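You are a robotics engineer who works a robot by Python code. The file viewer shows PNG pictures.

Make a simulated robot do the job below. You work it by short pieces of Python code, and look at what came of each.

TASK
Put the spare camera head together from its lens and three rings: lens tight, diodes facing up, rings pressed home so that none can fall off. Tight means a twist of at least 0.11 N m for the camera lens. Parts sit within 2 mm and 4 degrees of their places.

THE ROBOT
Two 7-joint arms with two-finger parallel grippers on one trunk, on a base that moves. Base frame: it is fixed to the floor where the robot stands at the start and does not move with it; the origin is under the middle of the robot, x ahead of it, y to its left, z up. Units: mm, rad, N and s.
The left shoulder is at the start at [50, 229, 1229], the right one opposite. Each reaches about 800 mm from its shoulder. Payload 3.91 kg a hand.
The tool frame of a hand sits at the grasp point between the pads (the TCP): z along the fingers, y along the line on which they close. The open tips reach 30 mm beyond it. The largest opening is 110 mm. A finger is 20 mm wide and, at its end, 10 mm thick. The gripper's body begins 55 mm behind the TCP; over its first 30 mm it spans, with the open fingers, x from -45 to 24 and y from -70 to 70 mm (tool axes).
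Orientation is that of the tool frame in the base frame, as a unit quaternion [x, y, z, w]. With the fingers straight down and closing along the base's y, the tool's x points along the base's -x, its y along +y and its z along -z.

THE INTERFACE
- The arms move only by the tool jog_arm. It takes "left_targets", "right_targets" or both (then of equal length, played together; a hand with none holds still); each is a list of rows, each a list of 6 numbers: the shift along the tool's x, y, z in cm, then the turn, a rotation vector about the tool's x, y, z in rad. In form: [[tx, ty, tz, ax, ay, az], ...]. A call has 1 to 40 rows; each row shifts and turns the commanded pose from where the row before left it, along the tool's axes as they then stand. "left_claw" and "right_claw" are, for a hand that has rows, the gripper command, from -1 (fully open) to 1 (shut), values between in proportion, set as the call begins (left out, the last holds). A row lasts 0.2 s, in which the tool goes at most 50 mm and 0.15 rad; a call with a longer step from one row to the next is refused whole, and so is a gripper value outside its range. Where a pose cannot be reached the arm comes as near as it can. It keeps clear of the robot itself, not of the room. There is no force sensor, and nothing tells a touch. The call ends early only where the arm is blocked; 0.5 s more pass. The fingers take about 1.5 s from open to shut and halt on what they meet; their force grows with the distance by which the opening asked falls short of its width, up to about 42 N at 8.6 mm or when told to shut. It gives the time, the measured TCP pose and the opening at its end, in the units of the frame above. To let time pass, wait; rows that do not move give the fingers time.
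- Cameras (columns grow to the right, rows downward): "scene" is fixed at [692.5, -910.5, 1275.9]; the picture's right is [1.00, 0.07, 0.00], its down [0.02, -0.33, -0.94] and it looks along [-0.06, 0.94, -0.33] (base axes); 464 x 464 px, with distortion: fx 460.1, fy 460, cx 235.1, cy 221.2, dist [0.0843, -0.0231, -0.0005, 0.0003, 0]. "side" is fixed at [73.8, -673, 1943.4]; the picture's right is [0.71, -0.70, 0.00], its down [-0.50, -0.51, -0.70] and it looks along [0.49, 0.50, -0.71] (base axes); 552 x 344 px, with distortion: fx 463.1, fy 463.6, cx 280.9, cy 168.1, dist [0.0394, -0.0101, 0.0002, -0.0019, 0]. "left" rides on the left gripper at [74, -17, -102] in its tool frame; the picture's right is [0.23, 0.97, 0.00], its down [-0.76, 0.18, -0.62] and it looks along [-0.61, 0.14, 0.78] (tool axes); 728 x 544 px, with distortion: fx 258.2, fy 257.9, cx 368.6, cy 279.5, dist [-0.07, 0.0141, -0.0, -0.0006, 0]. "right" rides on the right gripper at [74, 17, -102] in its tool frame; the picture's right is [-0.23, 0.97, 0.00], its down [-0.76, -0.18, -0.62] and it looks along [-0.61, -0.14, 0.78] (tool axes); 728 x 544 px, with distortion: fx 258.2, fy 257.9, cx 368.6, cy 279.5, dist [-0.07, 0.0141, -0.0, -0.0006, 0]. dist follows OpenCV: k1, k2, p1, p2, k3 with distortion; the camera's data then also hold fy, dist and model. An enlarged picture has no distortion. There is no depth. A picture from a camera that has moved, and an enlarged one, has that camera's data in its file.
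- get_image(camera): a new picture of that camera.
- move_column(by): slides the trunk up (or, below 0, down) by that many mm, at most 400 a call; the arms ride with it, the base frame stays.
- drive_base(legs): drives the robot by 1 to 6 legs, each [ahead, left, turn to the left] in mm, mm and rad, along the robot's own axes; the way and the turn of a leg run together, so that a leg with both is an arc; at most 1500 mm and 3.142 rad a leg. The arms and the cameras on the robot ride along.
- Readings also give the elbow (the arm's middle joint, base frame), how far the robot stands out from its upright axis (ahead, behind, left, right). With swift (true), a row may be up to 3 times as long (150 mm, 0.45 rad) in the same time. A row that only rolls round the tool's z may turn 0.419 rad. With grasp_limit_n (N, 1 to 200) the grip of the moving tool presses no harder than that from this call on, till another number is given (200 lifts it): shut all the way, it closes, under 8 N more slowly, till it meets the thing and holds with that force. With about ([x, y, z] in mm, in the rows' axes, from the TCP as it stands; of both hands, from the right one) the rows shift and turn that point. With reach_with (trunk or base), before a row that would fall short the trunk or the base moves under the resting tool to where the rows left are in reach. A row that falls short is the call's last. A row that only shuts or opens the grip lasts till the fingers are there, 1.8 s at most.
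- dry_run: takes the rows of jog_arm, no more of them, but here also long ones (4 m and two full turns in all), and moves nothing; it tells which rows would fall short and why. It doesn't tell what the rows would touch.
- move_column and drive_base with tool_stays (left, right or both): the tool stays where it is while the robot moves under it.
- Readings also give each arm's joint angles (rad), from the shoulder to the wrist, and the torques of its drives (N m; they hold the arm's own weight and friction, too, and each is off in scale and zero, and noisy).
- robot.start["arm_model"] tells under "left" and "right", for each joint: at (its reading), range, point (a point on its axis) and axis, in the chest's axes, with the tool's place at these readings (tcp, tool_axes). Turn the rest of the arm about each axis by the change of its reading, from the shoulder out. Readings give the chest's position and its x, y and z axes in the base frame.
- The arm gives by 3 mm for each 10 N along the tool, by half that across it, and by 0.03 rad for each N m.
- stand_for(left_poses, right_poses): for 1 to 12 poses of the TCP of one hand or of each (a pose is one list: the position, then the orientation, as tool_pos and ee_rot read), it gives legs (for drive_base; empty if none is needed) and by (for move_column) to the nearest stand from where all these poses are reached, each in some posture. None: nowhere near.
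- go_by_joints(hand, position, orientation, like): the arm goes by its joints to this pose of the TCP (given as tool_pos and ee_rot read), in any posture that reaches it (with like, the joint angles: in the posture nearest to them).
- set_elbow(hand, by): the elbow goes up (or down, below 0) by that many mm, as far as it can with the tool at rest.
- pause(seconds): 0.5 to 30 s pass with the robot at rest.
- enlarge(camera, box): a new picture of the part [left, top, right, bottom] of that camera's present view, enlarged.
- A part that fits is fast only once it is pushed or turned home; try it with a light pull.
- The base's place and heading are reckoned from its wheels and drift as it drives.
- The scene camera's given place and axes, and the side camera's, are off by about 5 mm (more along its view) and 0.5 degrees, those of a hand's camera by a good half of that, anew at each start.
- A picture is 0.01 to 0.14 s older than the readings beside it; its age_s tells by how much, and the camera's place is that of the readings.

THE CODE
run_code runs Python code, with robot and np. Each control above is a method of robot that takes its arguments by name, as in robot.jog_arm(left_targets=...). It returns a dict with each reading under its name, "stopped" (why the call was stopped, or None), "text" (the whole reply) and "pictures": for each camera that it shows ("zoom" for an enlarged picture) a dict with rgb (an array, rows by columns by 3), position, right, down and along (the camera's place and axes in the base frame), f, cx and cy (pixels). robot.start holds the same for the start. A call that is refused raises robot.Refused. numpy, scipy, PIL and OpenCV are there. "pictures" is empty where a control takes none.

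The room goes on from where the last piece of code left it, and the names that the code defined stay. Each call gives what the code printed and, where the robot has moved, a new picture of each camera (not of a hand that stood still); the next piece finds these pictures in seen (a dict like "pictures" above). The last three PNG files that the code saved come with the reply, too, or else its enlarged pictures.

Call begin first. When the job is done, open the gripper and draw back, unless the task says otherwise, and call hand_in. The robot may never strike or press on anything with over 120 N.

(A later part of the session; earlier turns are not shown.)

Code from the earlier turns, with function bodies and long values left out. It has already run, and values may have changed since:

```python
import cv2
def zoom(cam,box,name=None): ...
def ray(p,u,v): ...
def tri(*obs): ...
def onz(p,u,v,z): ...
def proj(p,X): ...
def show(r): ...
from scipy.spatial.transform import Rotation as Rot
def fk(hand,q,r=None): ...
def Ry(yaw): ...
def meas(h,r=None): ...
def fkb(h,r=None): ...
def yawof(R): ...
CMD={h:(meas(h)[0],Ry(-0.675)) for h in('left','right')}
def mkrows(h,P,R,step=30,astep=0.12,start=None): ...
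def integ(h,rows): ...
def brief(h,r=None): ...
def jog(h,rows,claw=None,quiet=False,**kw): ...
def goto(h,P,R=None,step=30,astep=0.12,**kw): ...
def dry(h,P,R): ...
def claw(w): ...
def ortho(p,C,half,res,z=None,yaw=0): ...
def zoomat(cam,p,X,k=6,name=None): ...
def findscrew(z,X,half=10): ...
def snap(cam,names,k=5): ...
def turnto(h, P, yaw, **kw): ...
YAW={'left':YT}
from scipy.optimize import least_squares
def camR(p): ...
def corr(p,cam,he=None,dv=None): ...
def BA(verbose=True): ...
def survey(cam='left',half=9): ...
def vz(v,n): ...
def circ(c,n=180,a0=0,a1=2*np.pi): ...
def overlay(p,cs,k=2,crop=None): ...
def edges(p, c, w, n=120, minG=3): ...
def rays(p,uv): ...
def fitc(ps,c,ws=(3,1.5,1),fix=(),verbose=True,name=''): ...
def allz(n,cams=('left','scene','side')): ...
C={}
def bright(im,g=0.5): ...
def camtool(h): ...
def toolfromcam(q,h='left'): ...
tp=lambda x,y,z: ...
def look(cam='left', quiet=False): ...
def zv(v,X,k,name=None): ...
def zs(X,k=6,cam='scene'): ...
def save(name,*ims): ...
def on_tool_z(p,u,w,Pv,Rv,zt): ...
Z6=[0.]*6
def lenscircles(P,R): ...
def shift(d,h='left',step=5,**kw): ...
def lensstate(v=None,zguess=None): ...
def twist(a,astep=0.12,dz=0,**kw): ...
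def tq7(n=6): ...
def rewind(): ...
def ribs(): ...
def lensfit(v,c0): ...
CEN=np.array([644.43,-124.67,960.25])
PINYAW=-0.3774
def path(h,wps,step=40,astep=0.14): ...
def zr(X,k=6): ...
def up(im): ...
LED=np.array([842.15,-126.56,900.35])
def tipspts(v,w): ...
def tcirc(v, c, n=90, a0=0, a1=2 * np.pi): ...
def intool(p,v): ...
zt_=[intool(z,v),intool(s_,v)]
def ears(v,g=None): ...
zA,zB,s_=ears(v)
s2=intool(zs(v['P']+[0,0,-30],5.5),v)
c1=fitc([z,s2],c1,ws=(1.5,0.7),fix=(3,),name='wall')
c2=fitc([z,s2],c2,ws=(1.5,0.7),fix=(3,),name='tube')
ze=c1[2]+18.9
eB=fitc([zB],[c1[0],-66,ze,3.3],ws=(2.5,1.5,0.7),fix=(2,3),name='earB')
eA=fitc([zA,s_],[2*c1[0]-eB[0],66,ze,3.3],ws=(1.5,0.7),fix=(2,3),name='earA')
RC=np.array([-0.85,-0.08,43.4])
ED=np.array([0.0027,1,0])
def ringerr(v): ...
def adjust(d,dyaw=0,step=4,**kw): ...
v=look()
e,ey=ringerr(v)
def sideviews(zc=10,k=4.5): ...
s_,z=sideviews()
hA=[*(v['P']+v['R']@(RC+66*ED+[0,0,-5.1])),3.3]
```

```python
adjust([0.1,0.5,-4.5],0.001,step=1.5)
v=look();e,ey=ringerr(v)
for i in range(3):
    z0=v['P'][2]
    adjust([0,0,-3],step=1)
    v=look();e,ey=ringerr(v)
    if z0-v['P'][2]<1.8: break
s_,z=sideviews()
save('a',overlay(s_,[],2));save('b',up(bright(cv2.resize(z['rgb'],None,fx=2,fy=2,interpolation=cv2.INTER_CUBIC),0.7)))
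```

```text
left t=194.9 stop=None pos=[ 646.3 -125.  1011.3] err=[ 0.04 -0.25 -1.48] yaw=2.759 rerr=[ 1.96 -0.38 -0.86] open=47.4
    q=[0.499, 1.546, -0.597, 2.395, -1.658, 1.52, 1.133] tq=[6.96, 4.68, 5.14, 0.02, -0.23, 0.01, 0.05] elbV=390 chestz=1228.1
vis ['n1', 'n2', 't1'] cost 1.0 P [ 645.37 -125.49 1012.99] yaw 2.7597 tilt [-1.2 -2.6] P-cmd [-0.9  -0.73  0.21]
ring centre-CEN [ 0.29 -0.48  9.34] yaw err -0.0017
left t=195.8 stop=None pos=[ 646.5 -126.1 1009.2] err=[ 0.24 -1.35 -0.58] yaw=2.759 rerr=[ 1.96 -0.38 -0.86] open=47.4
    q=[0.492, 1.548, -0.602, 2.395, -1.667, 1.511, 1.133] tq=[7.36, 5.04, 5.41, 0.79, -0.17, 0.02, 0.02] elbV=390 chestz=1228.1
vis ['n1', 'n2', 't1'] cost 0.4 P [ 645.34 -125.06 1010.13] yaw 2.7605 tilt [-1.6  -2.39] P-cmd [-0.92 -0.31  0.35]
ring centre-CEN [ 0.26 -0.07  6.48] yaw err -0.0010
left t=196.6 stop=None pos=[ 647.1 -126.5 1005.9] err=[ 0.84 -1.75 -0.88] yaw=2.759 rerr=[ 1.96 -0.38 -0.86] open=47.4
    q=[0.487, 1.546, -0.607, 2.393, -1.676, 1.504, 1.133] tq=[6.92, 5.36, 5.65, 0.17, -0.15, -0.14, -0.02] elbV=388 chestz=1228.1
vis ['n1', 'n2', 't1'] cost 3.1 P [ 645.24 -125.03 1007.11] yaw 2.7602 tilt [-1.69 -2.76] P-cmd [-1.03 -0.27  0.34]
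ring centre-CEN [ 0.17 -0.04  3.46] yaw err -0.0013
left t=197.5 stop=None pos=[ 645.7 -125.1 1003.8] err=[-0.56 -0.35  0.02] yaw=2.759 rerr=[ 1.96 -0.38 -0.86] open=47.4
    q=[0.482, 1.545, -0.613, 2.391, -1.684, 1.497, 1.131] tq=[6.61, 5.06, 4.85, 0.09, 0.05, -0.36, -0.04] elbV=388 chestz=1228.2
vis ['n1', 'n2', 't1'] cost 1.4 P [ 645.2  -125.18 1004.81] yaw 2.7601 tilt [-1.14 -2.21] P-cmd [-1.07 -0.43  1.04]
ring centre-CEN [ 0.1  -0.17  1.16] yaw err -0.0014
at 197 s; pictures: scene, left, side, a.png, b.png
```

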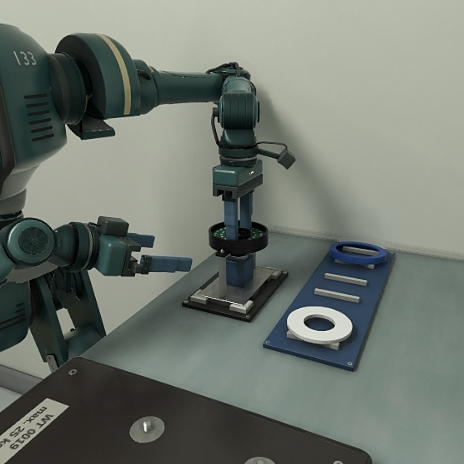

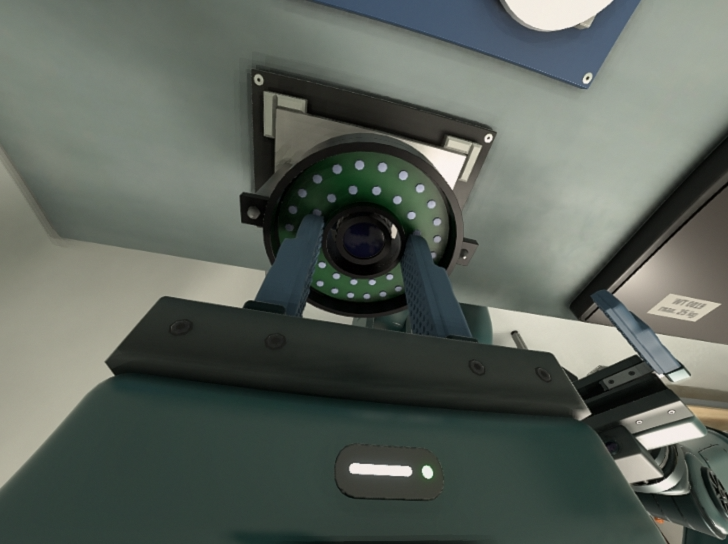

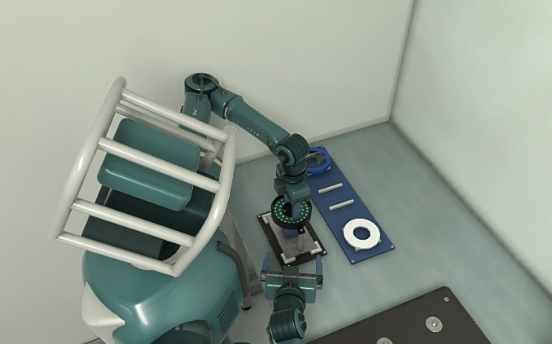

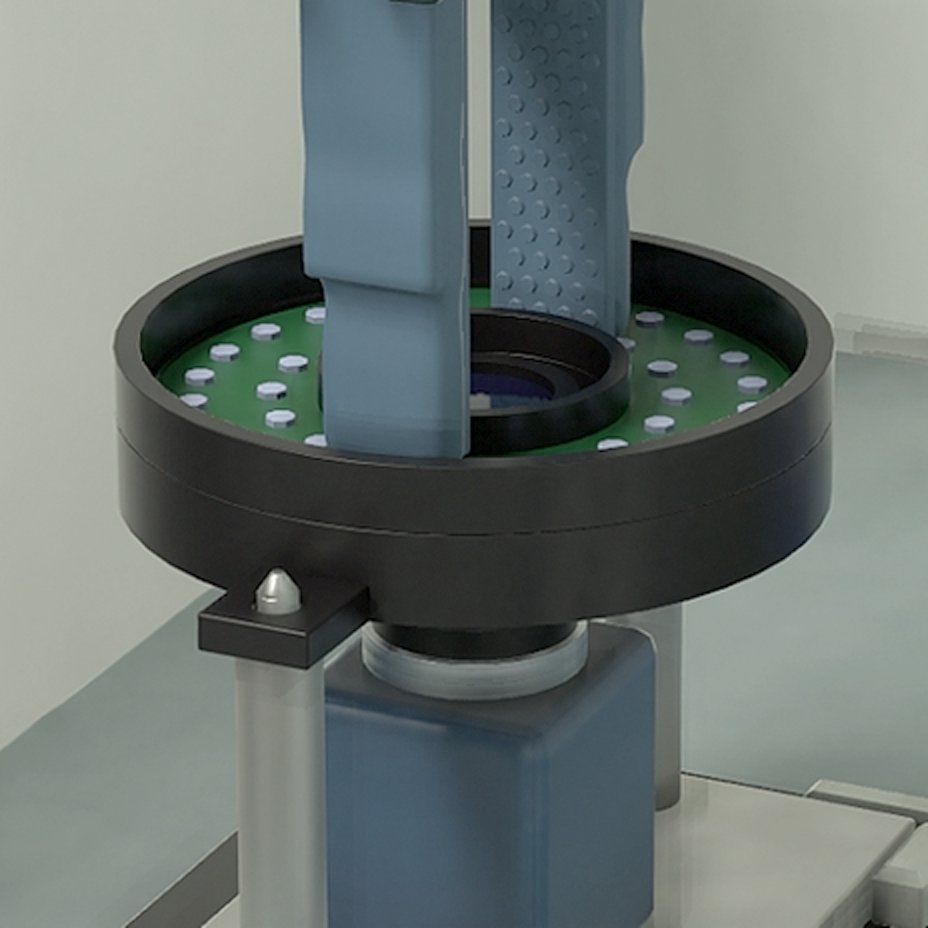

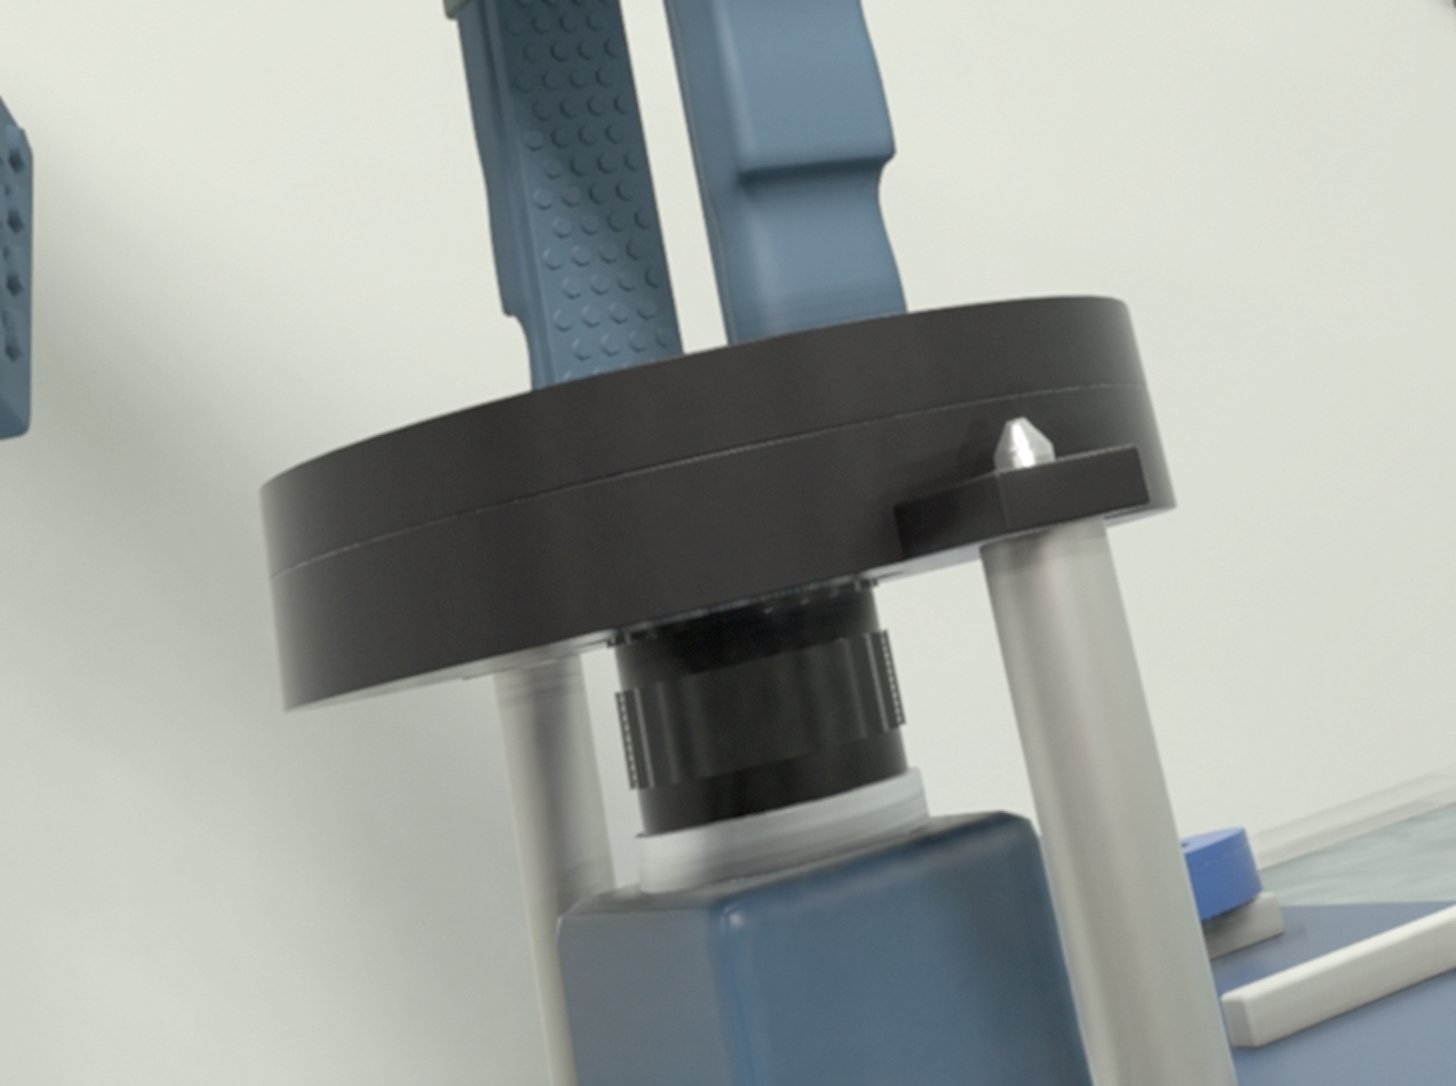

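```python
def ledfit(v,z0,cams='ls'):
    ps=[]
    if 'l' in cams: ps.append(zv(v,CEN+[0,0,20],2.2))
    if 's' in cams: ps.append(zs(CEN+[0,0,15],6))
    c=fitc(ps,[CEN[0],CEN[1],z0,54.8],ws=(1.5,0.7),fix=(3,),verbose=False);print('wall top - CEN',c[:3]-CEN);return c
c=ledfit(v,CEN[2]+25)
for i in range(3):
    adjust([0,0,-2],step=1)
    v=look();e,ey=ringerr(v);c=ledfit(v,c[2])
s_,z=sideviews(5,6)
save('a',overlay(s_,[c],2));save('b',up(bright(cv2.resize(z['rgb'],None,fx=2,fy=2,interpolation=cv2.INTER_CUBIC),0.7)))
```

```text
wall top - CEN [ 0.02 -0.17 25.15]
left t=197.9 stop=None pos=[ 645.7 -125.1 1003.8] err=[-0.56 -0.35  2.02] yaw=2.759 rerr=[ 1.96 -0.38 -0.86] open=47.4
    q=[0.482, 1.545, -0.613, 2.393, -1.684, 1.497, 1.133] tq=[4.77, 4.89, 3.51, 0.0, -0.12, -0.46, -0.03] elbV=388 chestz=1228.2
vis ['n1', 'n2', 't1'] cost 1.6 P [ 645.12 -125.22 1004.82] yaw 2.7601 tilt [-1.2  -2.62] P-cmd [-1.15 -0.47  3.05]
ring centre-CEN [ 0.04 -0.21  1.17] yaw err -0.0014
wall top - CEN [-0.02 -0.21 25.15]
left t=198.4 stop=None pos=[ 645.7 -125.  1003.8] err=[-0.56 -0.25  4.02] yaw=2.759 rerr=[ 1.58 -2.34 -0.86] open=47.4
    q=[0.48, 1.545, -0.613, 2.391, -1.686, 1.496, 1.131] tq=[3.41, 4.16, 2.9, -0.11, -0.22, -0.55, -0.02] elbV=388 chestz=1228.1
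vis ['n1', 'n2', 't1'] cost 1.3 P [ 645.09 -125.23 1004.83] yaw 2.7601 tilt [-1.37 -3.76] P-cmd [-1.17 -0.47  5.06]
ring centre-CEN [ 0.07 -0.23  1.18] yaw err -0.0014
wall top - CEN [-0.02 -0.22 25.17]
left t=198.9 stop=None pos=[ 645.6 -125.  1003.8] err=[-0.66 -0.25  6.02] yaw=2.759 rerr=[-2.72 -3.55 -0.86] open=47.4
    q=[0.48, 1.545, -0.613, 2.391, -1.686, 1.496, 1.131] tq=[1.85, 4.12, 2.1, -0.26, -0.51, -0.42, 0.02] elbV=388 chestz=1228.1
vis ['n1', 'n2', 't1'] cost 0.6 P [ 645.15 -125.07 1004.83] yaw 2.7599 tilt [-2.45 -4.39] P-cmd [-1.11 -0.31  7.05]
ring centre-CEN [ 0.16 -0.11  1.17] yaw err -0.0016
wall top - CEN [ 0.   -0.09 25.13]
at 199 s; pictures: scene, side, a.png, b.png
```

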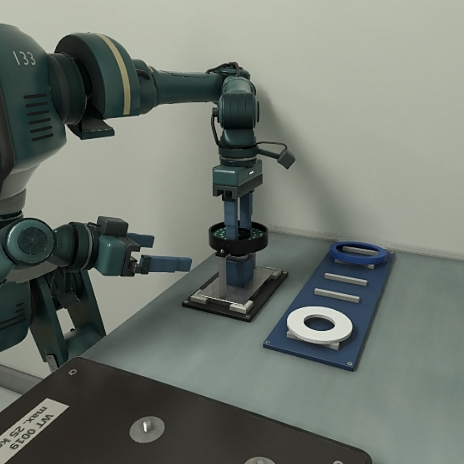

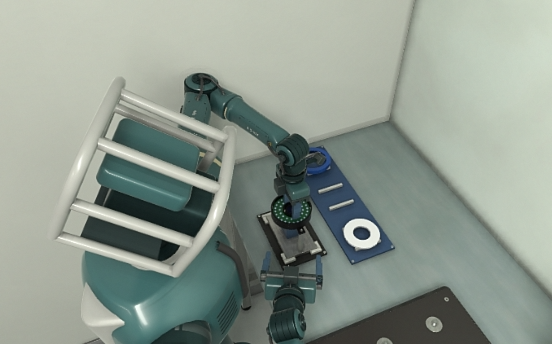

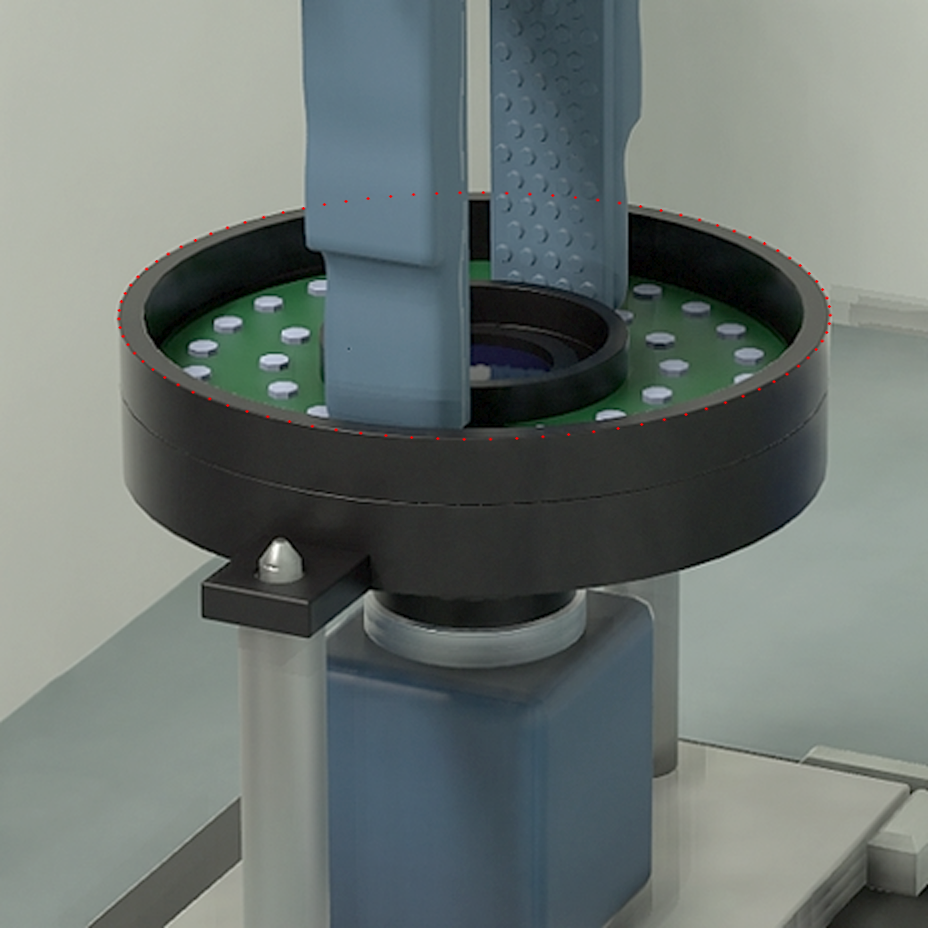

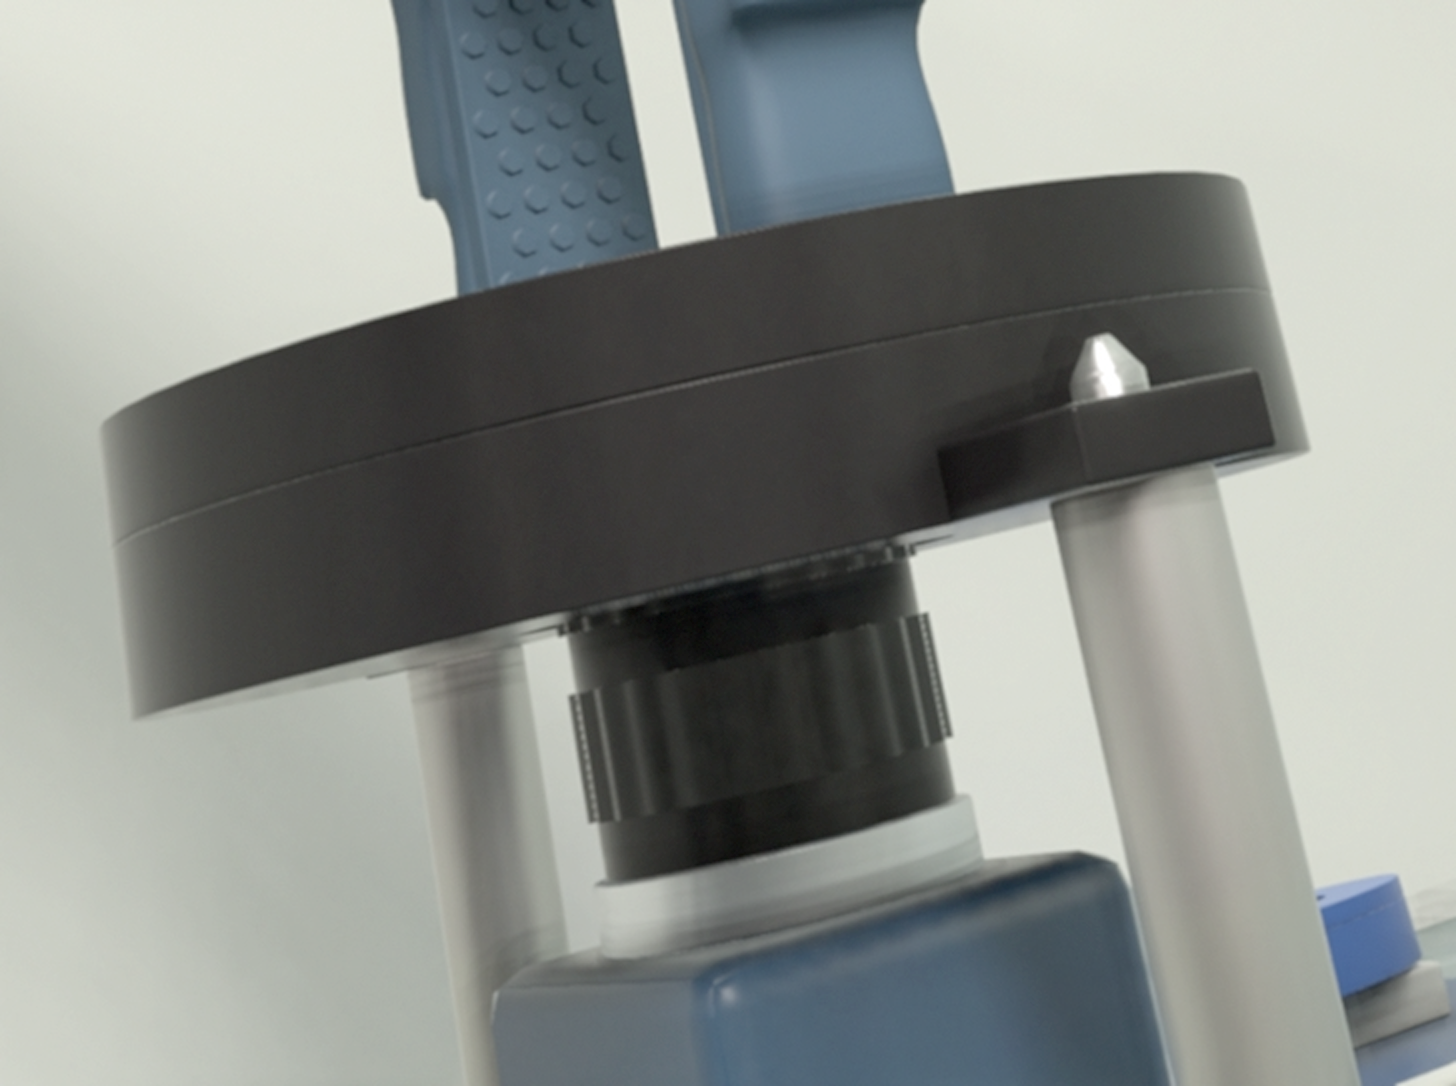

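```python
adjust([0,0,6.6],step=2)
v=look();c=ledfit(v,c[2])
for i in range(2):
    adjust([0,0,1.3],step=1)
    v=look();c=ledfit(v,c[2])
s_,z=sideviews(5,6)
save('b',up(bright(cv2.resize(z['rgb'],None,fx=2,fy=2,interpolation=cv2.INTER_CUBIC),0.7)))
```

```text
left t=199.9 stop=None pos=[ 645.7 -125.1 1003.8] err=[-0.56 -0.35 -0.58] yaw=2.759 rerr=[-0.76 -3.93 -0.86] open=47.4
    q=[0.482, 1.546, -0.611, 2.393, -1.684, 1.497, 1.133] tq=[7.74, 4.75, 5.22, 1.04, 0.07, 0.23, 0.03] elbV=388 chestz=1226.9
vis ['n1', 'n2', 't1'] cost 0.7 P [ 645.2  -125.07 1004.83] yaw 2.7600 tilt [-1.97 -2.81] P-cmd [-1.07 -0.32  0.45]
wall top - CEN [ 0.01 -0.09 25.14]
left t=200.6 stop=None pos=[ 645.7 -125.1 1003.8] err=[-0.56 -0.35 -1.88] yaw=2.759 rerr=[-0.38 -1.96 -0.86] open=47.4
    q=[0.482, 1.545, -0.611, 2.395, -1.682, 1.499, 1.134] tq=[9.34, 5.39, 6.83, 1.45, 0.01, 0.27, 0.04] elbV=388 chestz=1227.0
vis ['n1', 'n2', 't1'] cost 0.6 P [ 645.21 -125.13 1004.86] yaw 2.7602 tilt [-1.38 -1.88] P-cmd [-1.05 -0.37 -0.82]
wall top - CEN [-0.   -0.14 25.16]
left t=201.3 stop=None pos=[ 645.8 -125.1 1003.8] err=[-0.46 -0.35 -3.18] yaw=2.759 rerr=[-0.38 -1.96 -0.86] open=47.4
    q=[0.482, 1.545, -0.611, 2.395, -1.682, 1.499, 1.134] tq=[10.98, 6.24, 7.83, 1.64, -0.06, 0.25, 0.0] elbV=388 chestz=1227.0
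vis ['n1', 'n2', 't1'] cost 0.7 P [ 645.25 -125.09 1004.83] yaw 2.7602 tilt [-1.28 -1.19] P-cmd [-1.01 -0.34 -2.15]
wall top - CEN [ 0.01 -0.1  25.14]
at 201 s; pictures: scene, side, b.png
```

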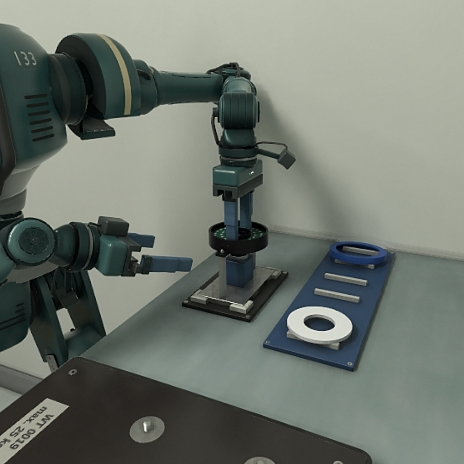

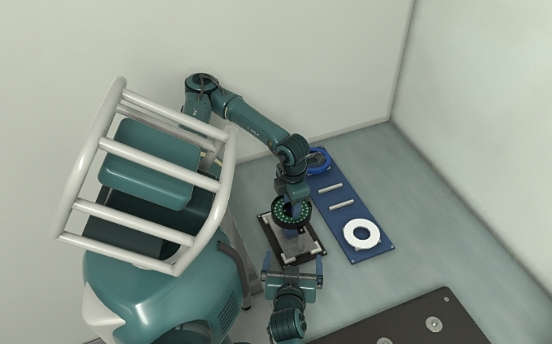

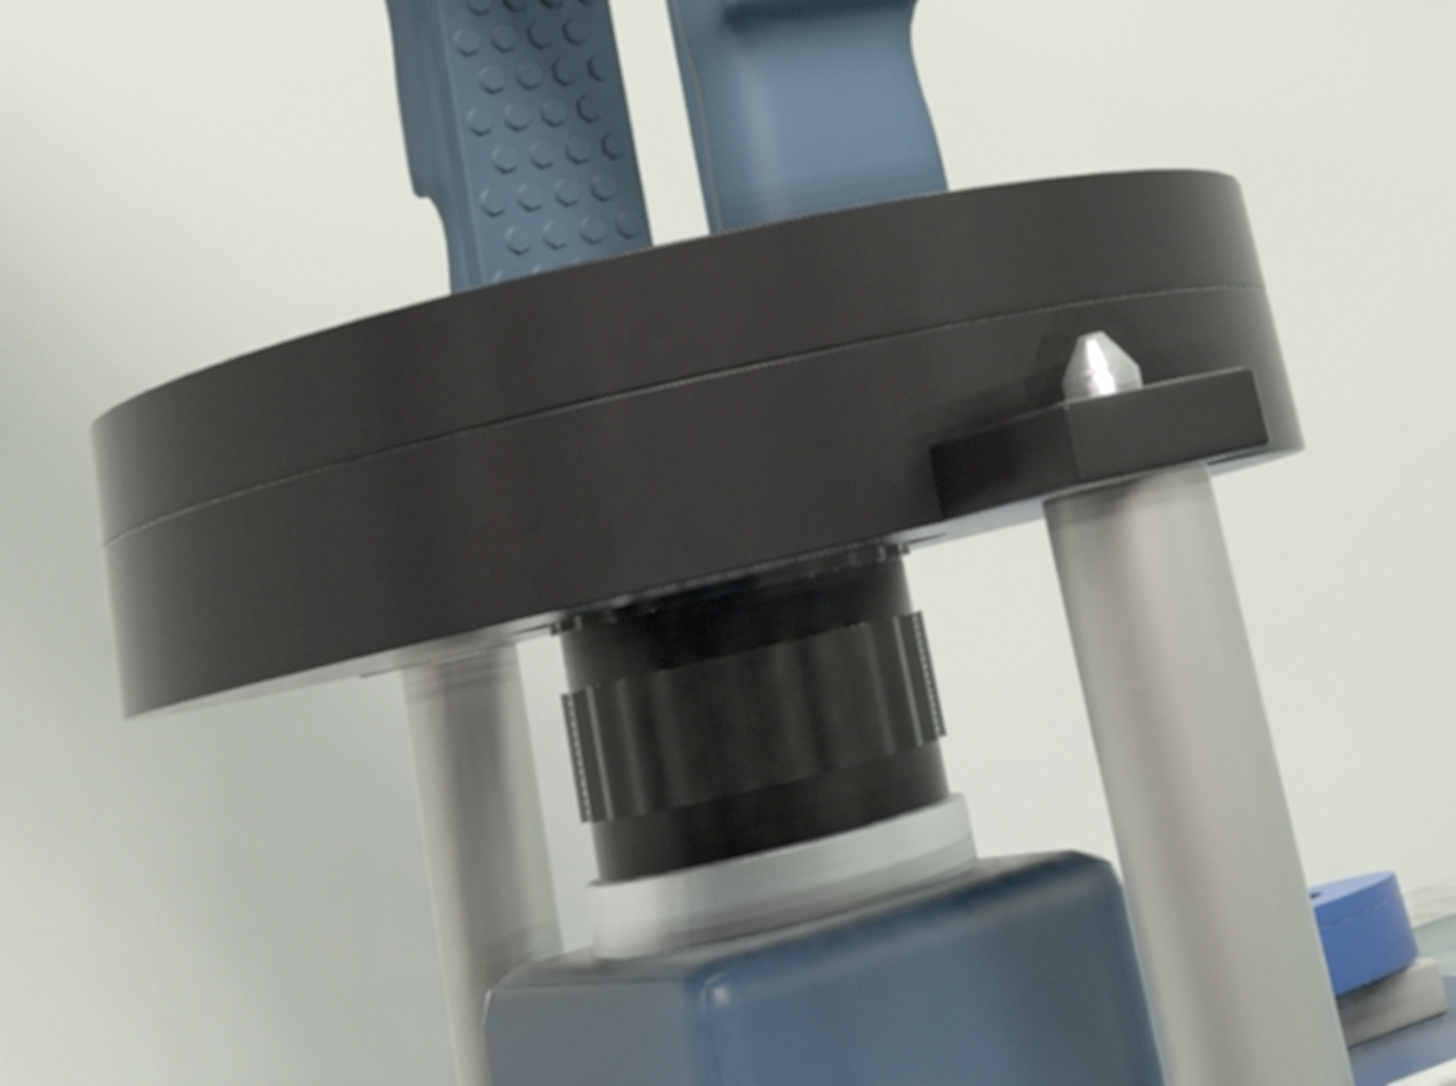

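```python
adjust([0,0,-2.6],step=2,quiet=True)
jog('left',[Z6],claw=claw(60),quiet=True)
adjust([0,0,45],step=10,quiet=True)
v=look()
z=zv(v,CEN+[0,0,20],2.2);s_=zs(CEN+[0,0,15],6);sd=zs(CEN+[0,0,15],6,'side')
WALL=fitc([z,s_],[CEN[0],CEN[1],CEN[2]+25.15,54.8],ws=(1,0.6),name='wall o')
WALLI=fitc([z,s_],[CEN[0],CEN[1],CEN[2]+25.15,50.9],ws=(1,0.6),name='wall i')
TUBE=fitc([z,s_],[CEN[0],CEN[1],CEN[2]+21.1,24],ws=(1,0.6),name='tube o')
save('a',overlay(z,[WALL,WALLI,TUBE],1),overlay(s_,[WALL,WALLI,TUBE],2))
WH=C['white_o'][:3].copy();YW=1.194
r=turnto('left',[WH[0],WH[1],1050],YW,claw=-1)
r=goto('left',[WH[0],WH[1],925],YW,step=20)
v=look()
z=zv(v,WH,2);c=fitc([z,zs(WH,5)],C['white_o'],ws=(1,0.6),name='white')
save('b',overlay(z,[c],1))
```

```text
vis ['n1', 'n2', 'n3', 't1'] cost 0.8 P [ 644.99 -124.96 1048.94] yaw 2.7604 tilt [-0.86 -4.13] P-cmd [-1.27 -0.21 -0.44]
wall o [ 644.43 -124.77  985.46   54.74] n 229 med 0.1
wall i [ 644.38 -124.87  985.57   50.88] n 231 med 0.13
tube o [ 644.41 -124.73  981.5    23.84] n 238 med 0.11
left t=206.9 stop=None pos=[ 780.4 -270.4 1050.1] err=[-0.83 -0.91  0.1 ] yaw=1.191 rerr=[ 0.    0.   -3.02] open=110.0
    q=[1.211, 0.916, -1.037, 1.665, -1.772, 1.827, -0.611] tq=[16.67, 1.8, 6.35, 1.9, -0.07, -0.1, 0.07] elbV=268 chestz=1229.8
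left t=208.7 stop=None pos=[ 780.3 -271.2  924.6] err=[-0.93 -1.71 -0.4 ] yaw=1.194 rerr=[-2.18 -3.9  -0.24] open=110.0
    q=[1.002, 0.899, -1.126, 1.599, -1.916, 1.559, -0.649] tq=[16.36, 2.36, 6.09, 2.23, -0.08, -0.12, -0.03] elbV=271 chestz=1229.8
vis ['n1', 't1', 'n4', 't3'] cost 7.9 P [ 780.67 -269.37  925.81] yaw 1.1949 tilt [-1.19 -3.64] P-cmd [-0.56  0.12  0.81]
white [ 781.22 -269.49  885.59   50.22] n 239 med 0.08
at 209 s; pictures: scene, left, side, a.png, b.png
```

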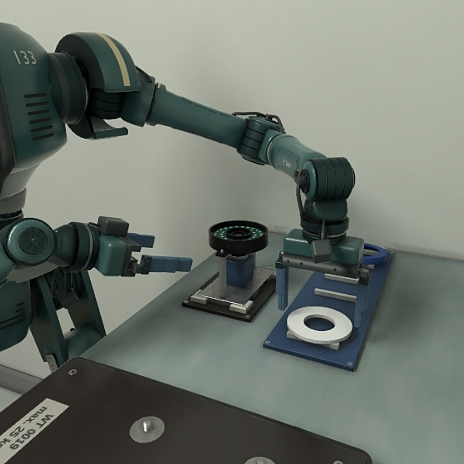

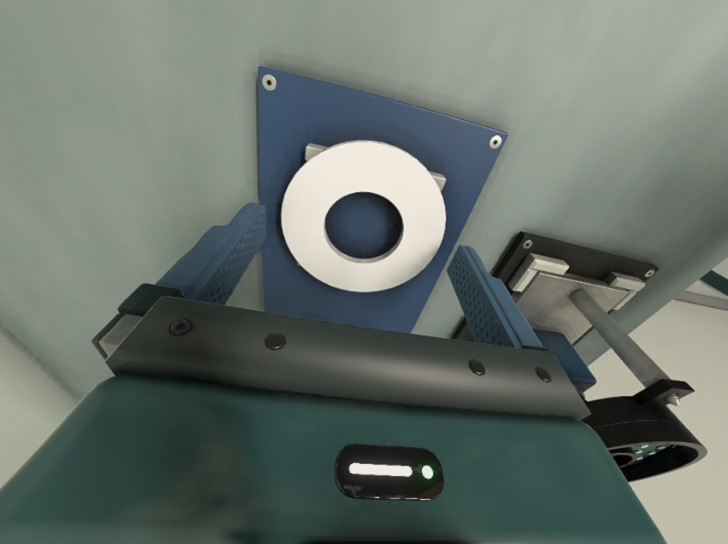

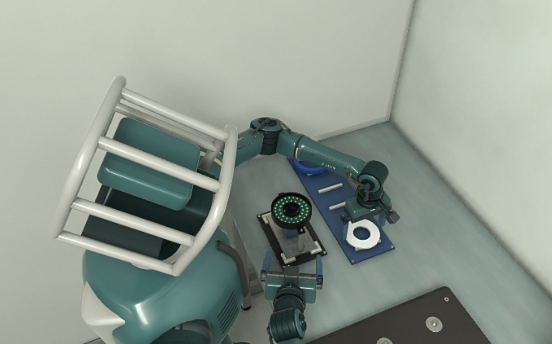

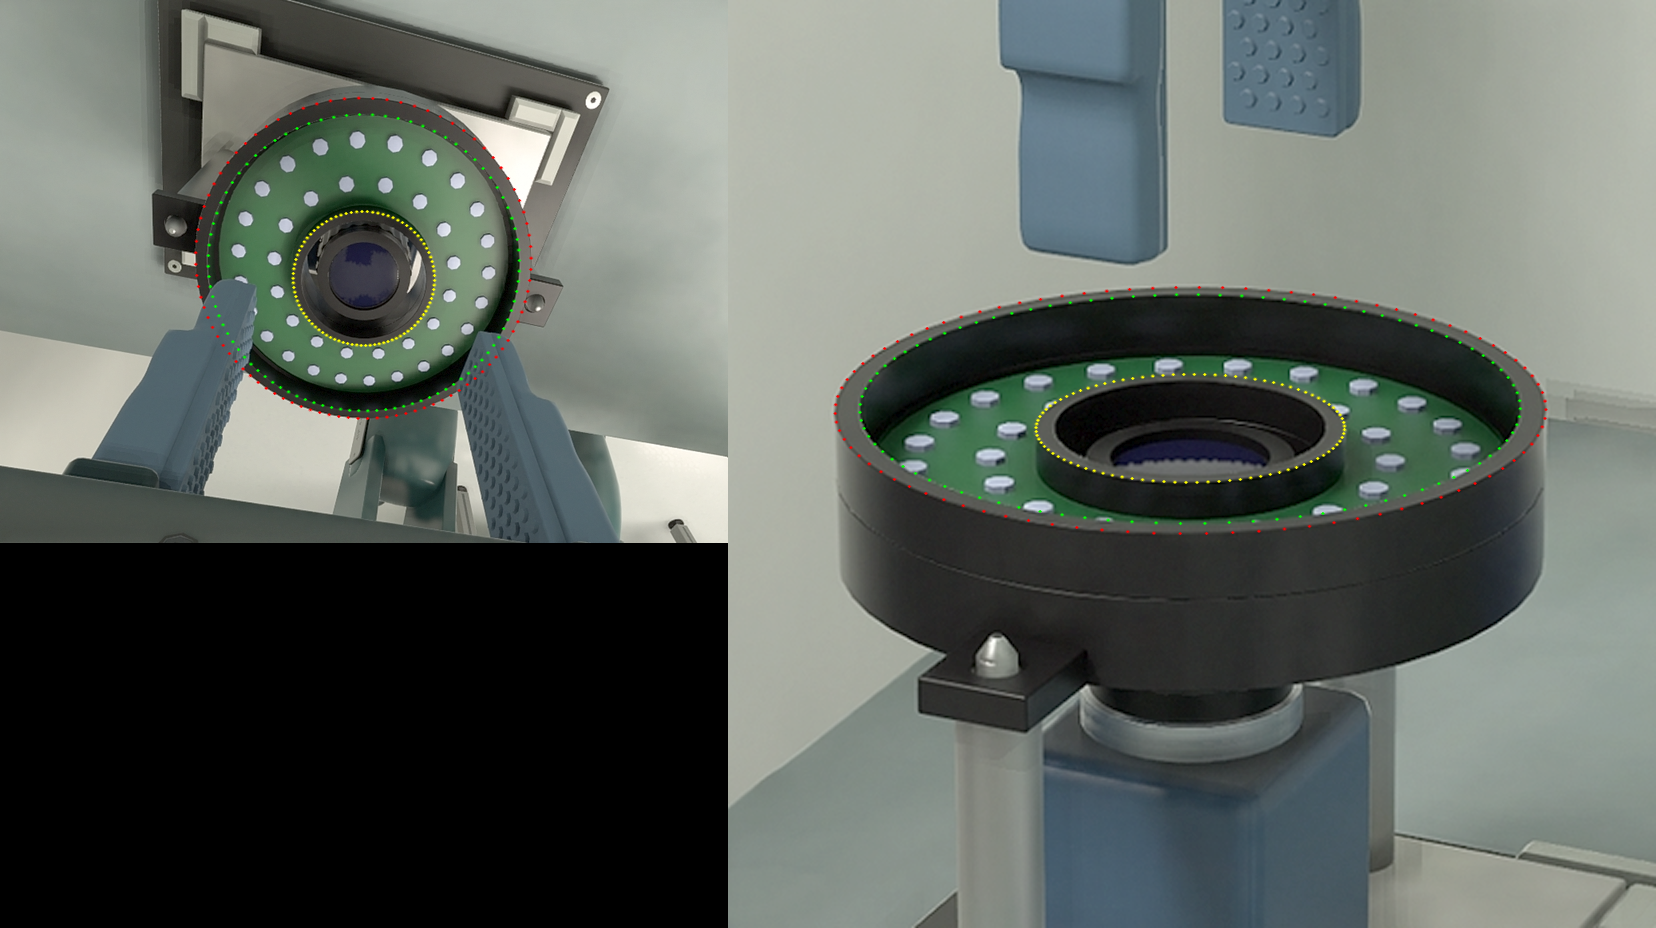

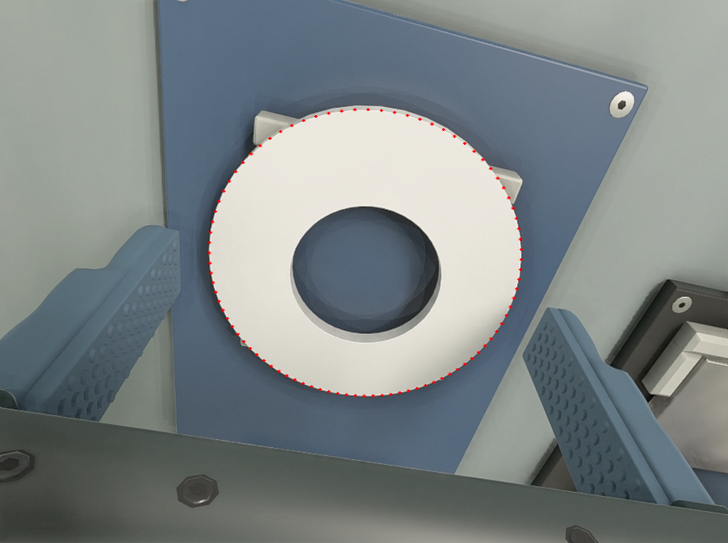

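```python
WH=np.array([781.22,-269.49,885.4])
e=WH+[0,0,24.8]-v['P']
adjust(e,step=5)
v=look()
e=WH+[0,0,24.8]-v['P']
if np.abs(e).max()>0.4:
    adjust(e);v=look()
s_=zs(WH,5)
save('a',overlay(s_,[C['white_o'],tipspts(v,110)],2))
```

```text
left t=209.9 stop=None pos=[ 780.5 -269.9  908.1] err=[-1.28 -0.29 -1.29] yaw=1.194 rerr=[-2.18 -3.9  -0.24] open=110.0
    q=[0.979, 0.888, -1.138, 1.576, -1.934, 1.525, -0.656] tq=[16.11, 1.99, 6.01, 2.31, -0.05, -0.1, 0.01] elbV=268 chestz=1229.8
vis ['n1', 't1', 'n4', 't3'] cost 11.9 P [ 780.9  -269.41  909.64] yaw 1.1950 tilt [-0.35 -4.13] P-cmd [-0.88  0.2   0.25]
left t=210.3 stop=None pos=[ 781.9 -271.   909.9] err=[-0.2  -1.31 -0.05] yaw=1.194 rerr=[-2.18 -3.9  -0.24] open=110.0
    q=[0.979, 0.89, -1.138, 1.578, -1.934, 1.525, -0.656] tq=[17.06, 2.89, 6.24, 3.09, 0.04, 0.04, 0.04] elbV=268 chestz=1229.8
vis ['n1', 't1', 'n4', 't3'] cost 9.8 P [ 780.76 -269.47  910.32] yaw 1.1947 tilt [-1.57 -4.48] P-cmd [-1.35  0.22  0.37]
at 210 s; pictures: scene, left, side, a.png
```

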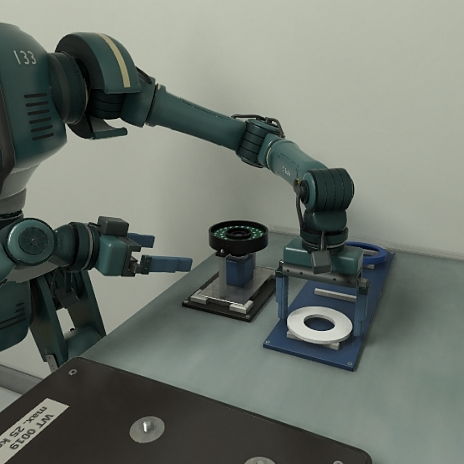

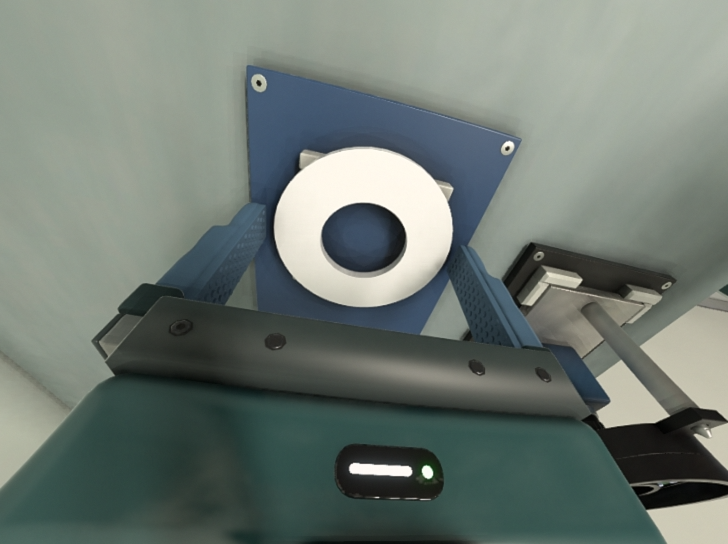

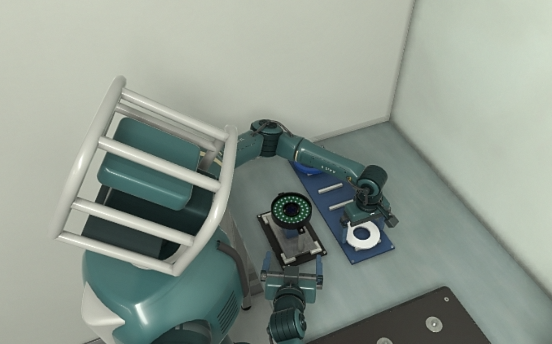

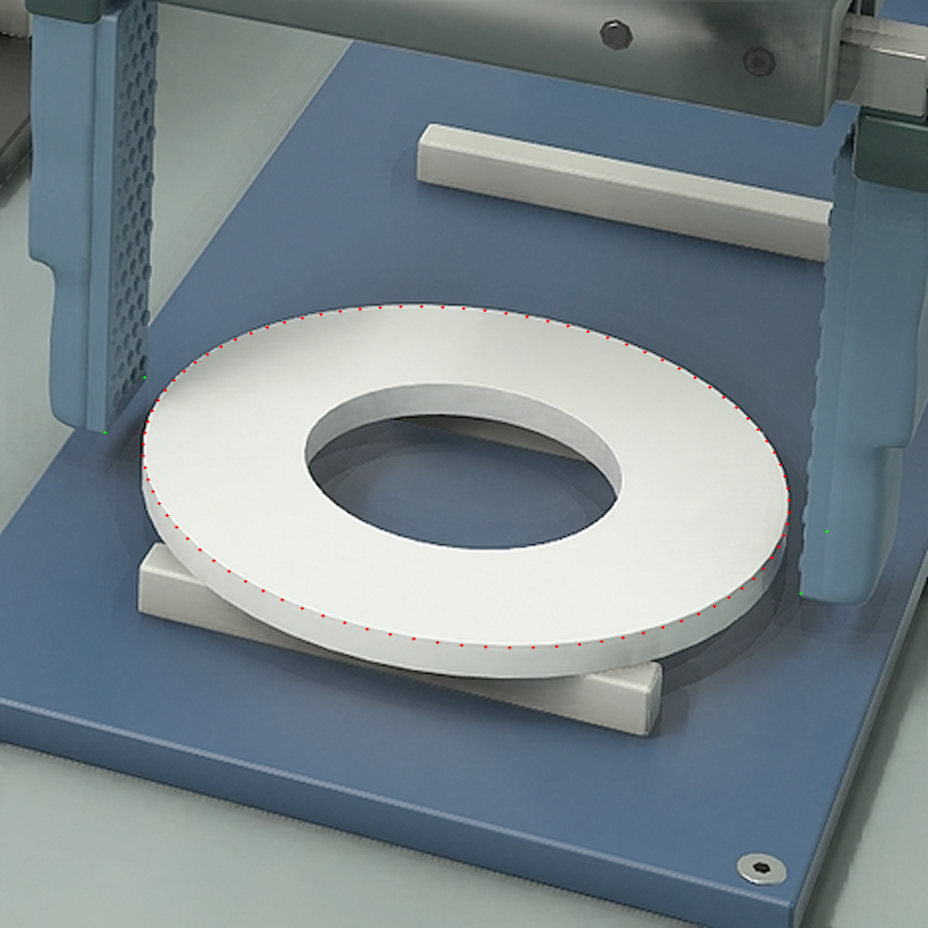

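```python
r=jog('left',[Z6],claw=1,grasp_limit_n=18)
r=jog('left',[Z6]*2,quiet=True)
r=shift([0,0,10],step=2.5)
v=look()
def fit3(ps,c,n0=(0,0),ws=(1.5,0.7),radii=None,name=''):
    # tilted concentric circles of known radii: c=[x,y,z], slopes n0
    x=np.array([*c[:3],*n0],float)
    def fr(x,p):
        Rr_=Rot.from_rotvec([x[3],x[4],0]).as_matrix();return intool(p,dict(P=x[:3],R=Rr_))
    for w in ws:
        E=[(p,rr,dz,edges(fr(x,p),[0,0,dz,rr],w)) for p in ps for rr,dz in radii]
        def res(x):
            o=[]
            for p,rr,dz,uv in E:
                q=fr(x,p);d=rays(q,uv);X=q['position']+d*((dz-q['position'][2])/d[:,2])[:,None];o.append(np.hypot(X[:,0],X[:,1])-rr)
            return np.concatenate(o)
        s_=least_squares(res,x,loss='cauchy',f_scale=0.2,x_scale=[1,1,1,.02,.02]);x=s_.x
    print(name,x[:3],'tilt mrad',1000*x[3:],'n',len(s_.fun),'med %.2f'%np.median(abs(s_.fun)))
    return x,[circ([0,0,dz,rr],90)@Rot.from_rotvec([x[3],x[4],0]).as_matrix().T+x[:3] for rr,dz in radii]
WR=[(50.25,0),(24.63,0)]
z=zv(v,v['P']+[0,0,-25],2);s_=zs(v['P']+[0,0,-25],5)
xw,cs=fit3([intool(z,v),intool(s_,v)],[0,0,24.9],radii=WR,name='white in tool')
save('a',overlay(intool(z,v),cs,1),overlay(intool(s_,v),cs,2))
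```

```text
left t=211.4 stop=None pos=[ 782.3 -270.9  910.2] err=[ 0.2  -1.21  0.25] yaw=1.194 rerr=[-2.18 -3.9  -0.24] open=99.6
    q=[0.979, 0.89, -1.138, 1.578, -1.932, 1.527, -0.658] tq=[16.06, 2.34, 6.09, 2.53, -0.02, -0.03, 0.01] elbV=268 chestz=1229.8
left t=213.1 stop=None pos=[ 780.9 -270.9  919.9] err=[-1.2  -1.21 -0.05] yaw=1.194 rerr=[-2.18 -3.9  -0.24] open=99.6
    q=[0.995, 0.895, -1.129, 1.592, -1.922, 1.548, -0.651] tq=[17.6, 2.51, 6.72, 3.0, 0.09, 0.14, 0.08] elbV=271 chestz=1229.8
vis ['n1', 't1', 'n4', 't3'] cost 8.2 P [ 780.84 -269.7   920.84] yaw 1.1946 tilt [-1.22 -4.5 ] P-cmd [-1.26 -0.01  0.89]
white in tool [-0.11  0.01 25.07] tilt mrad [-2.61  0.35] n 472 med 0.08
at 213 s; pictures: scene, left, side, a.png
```

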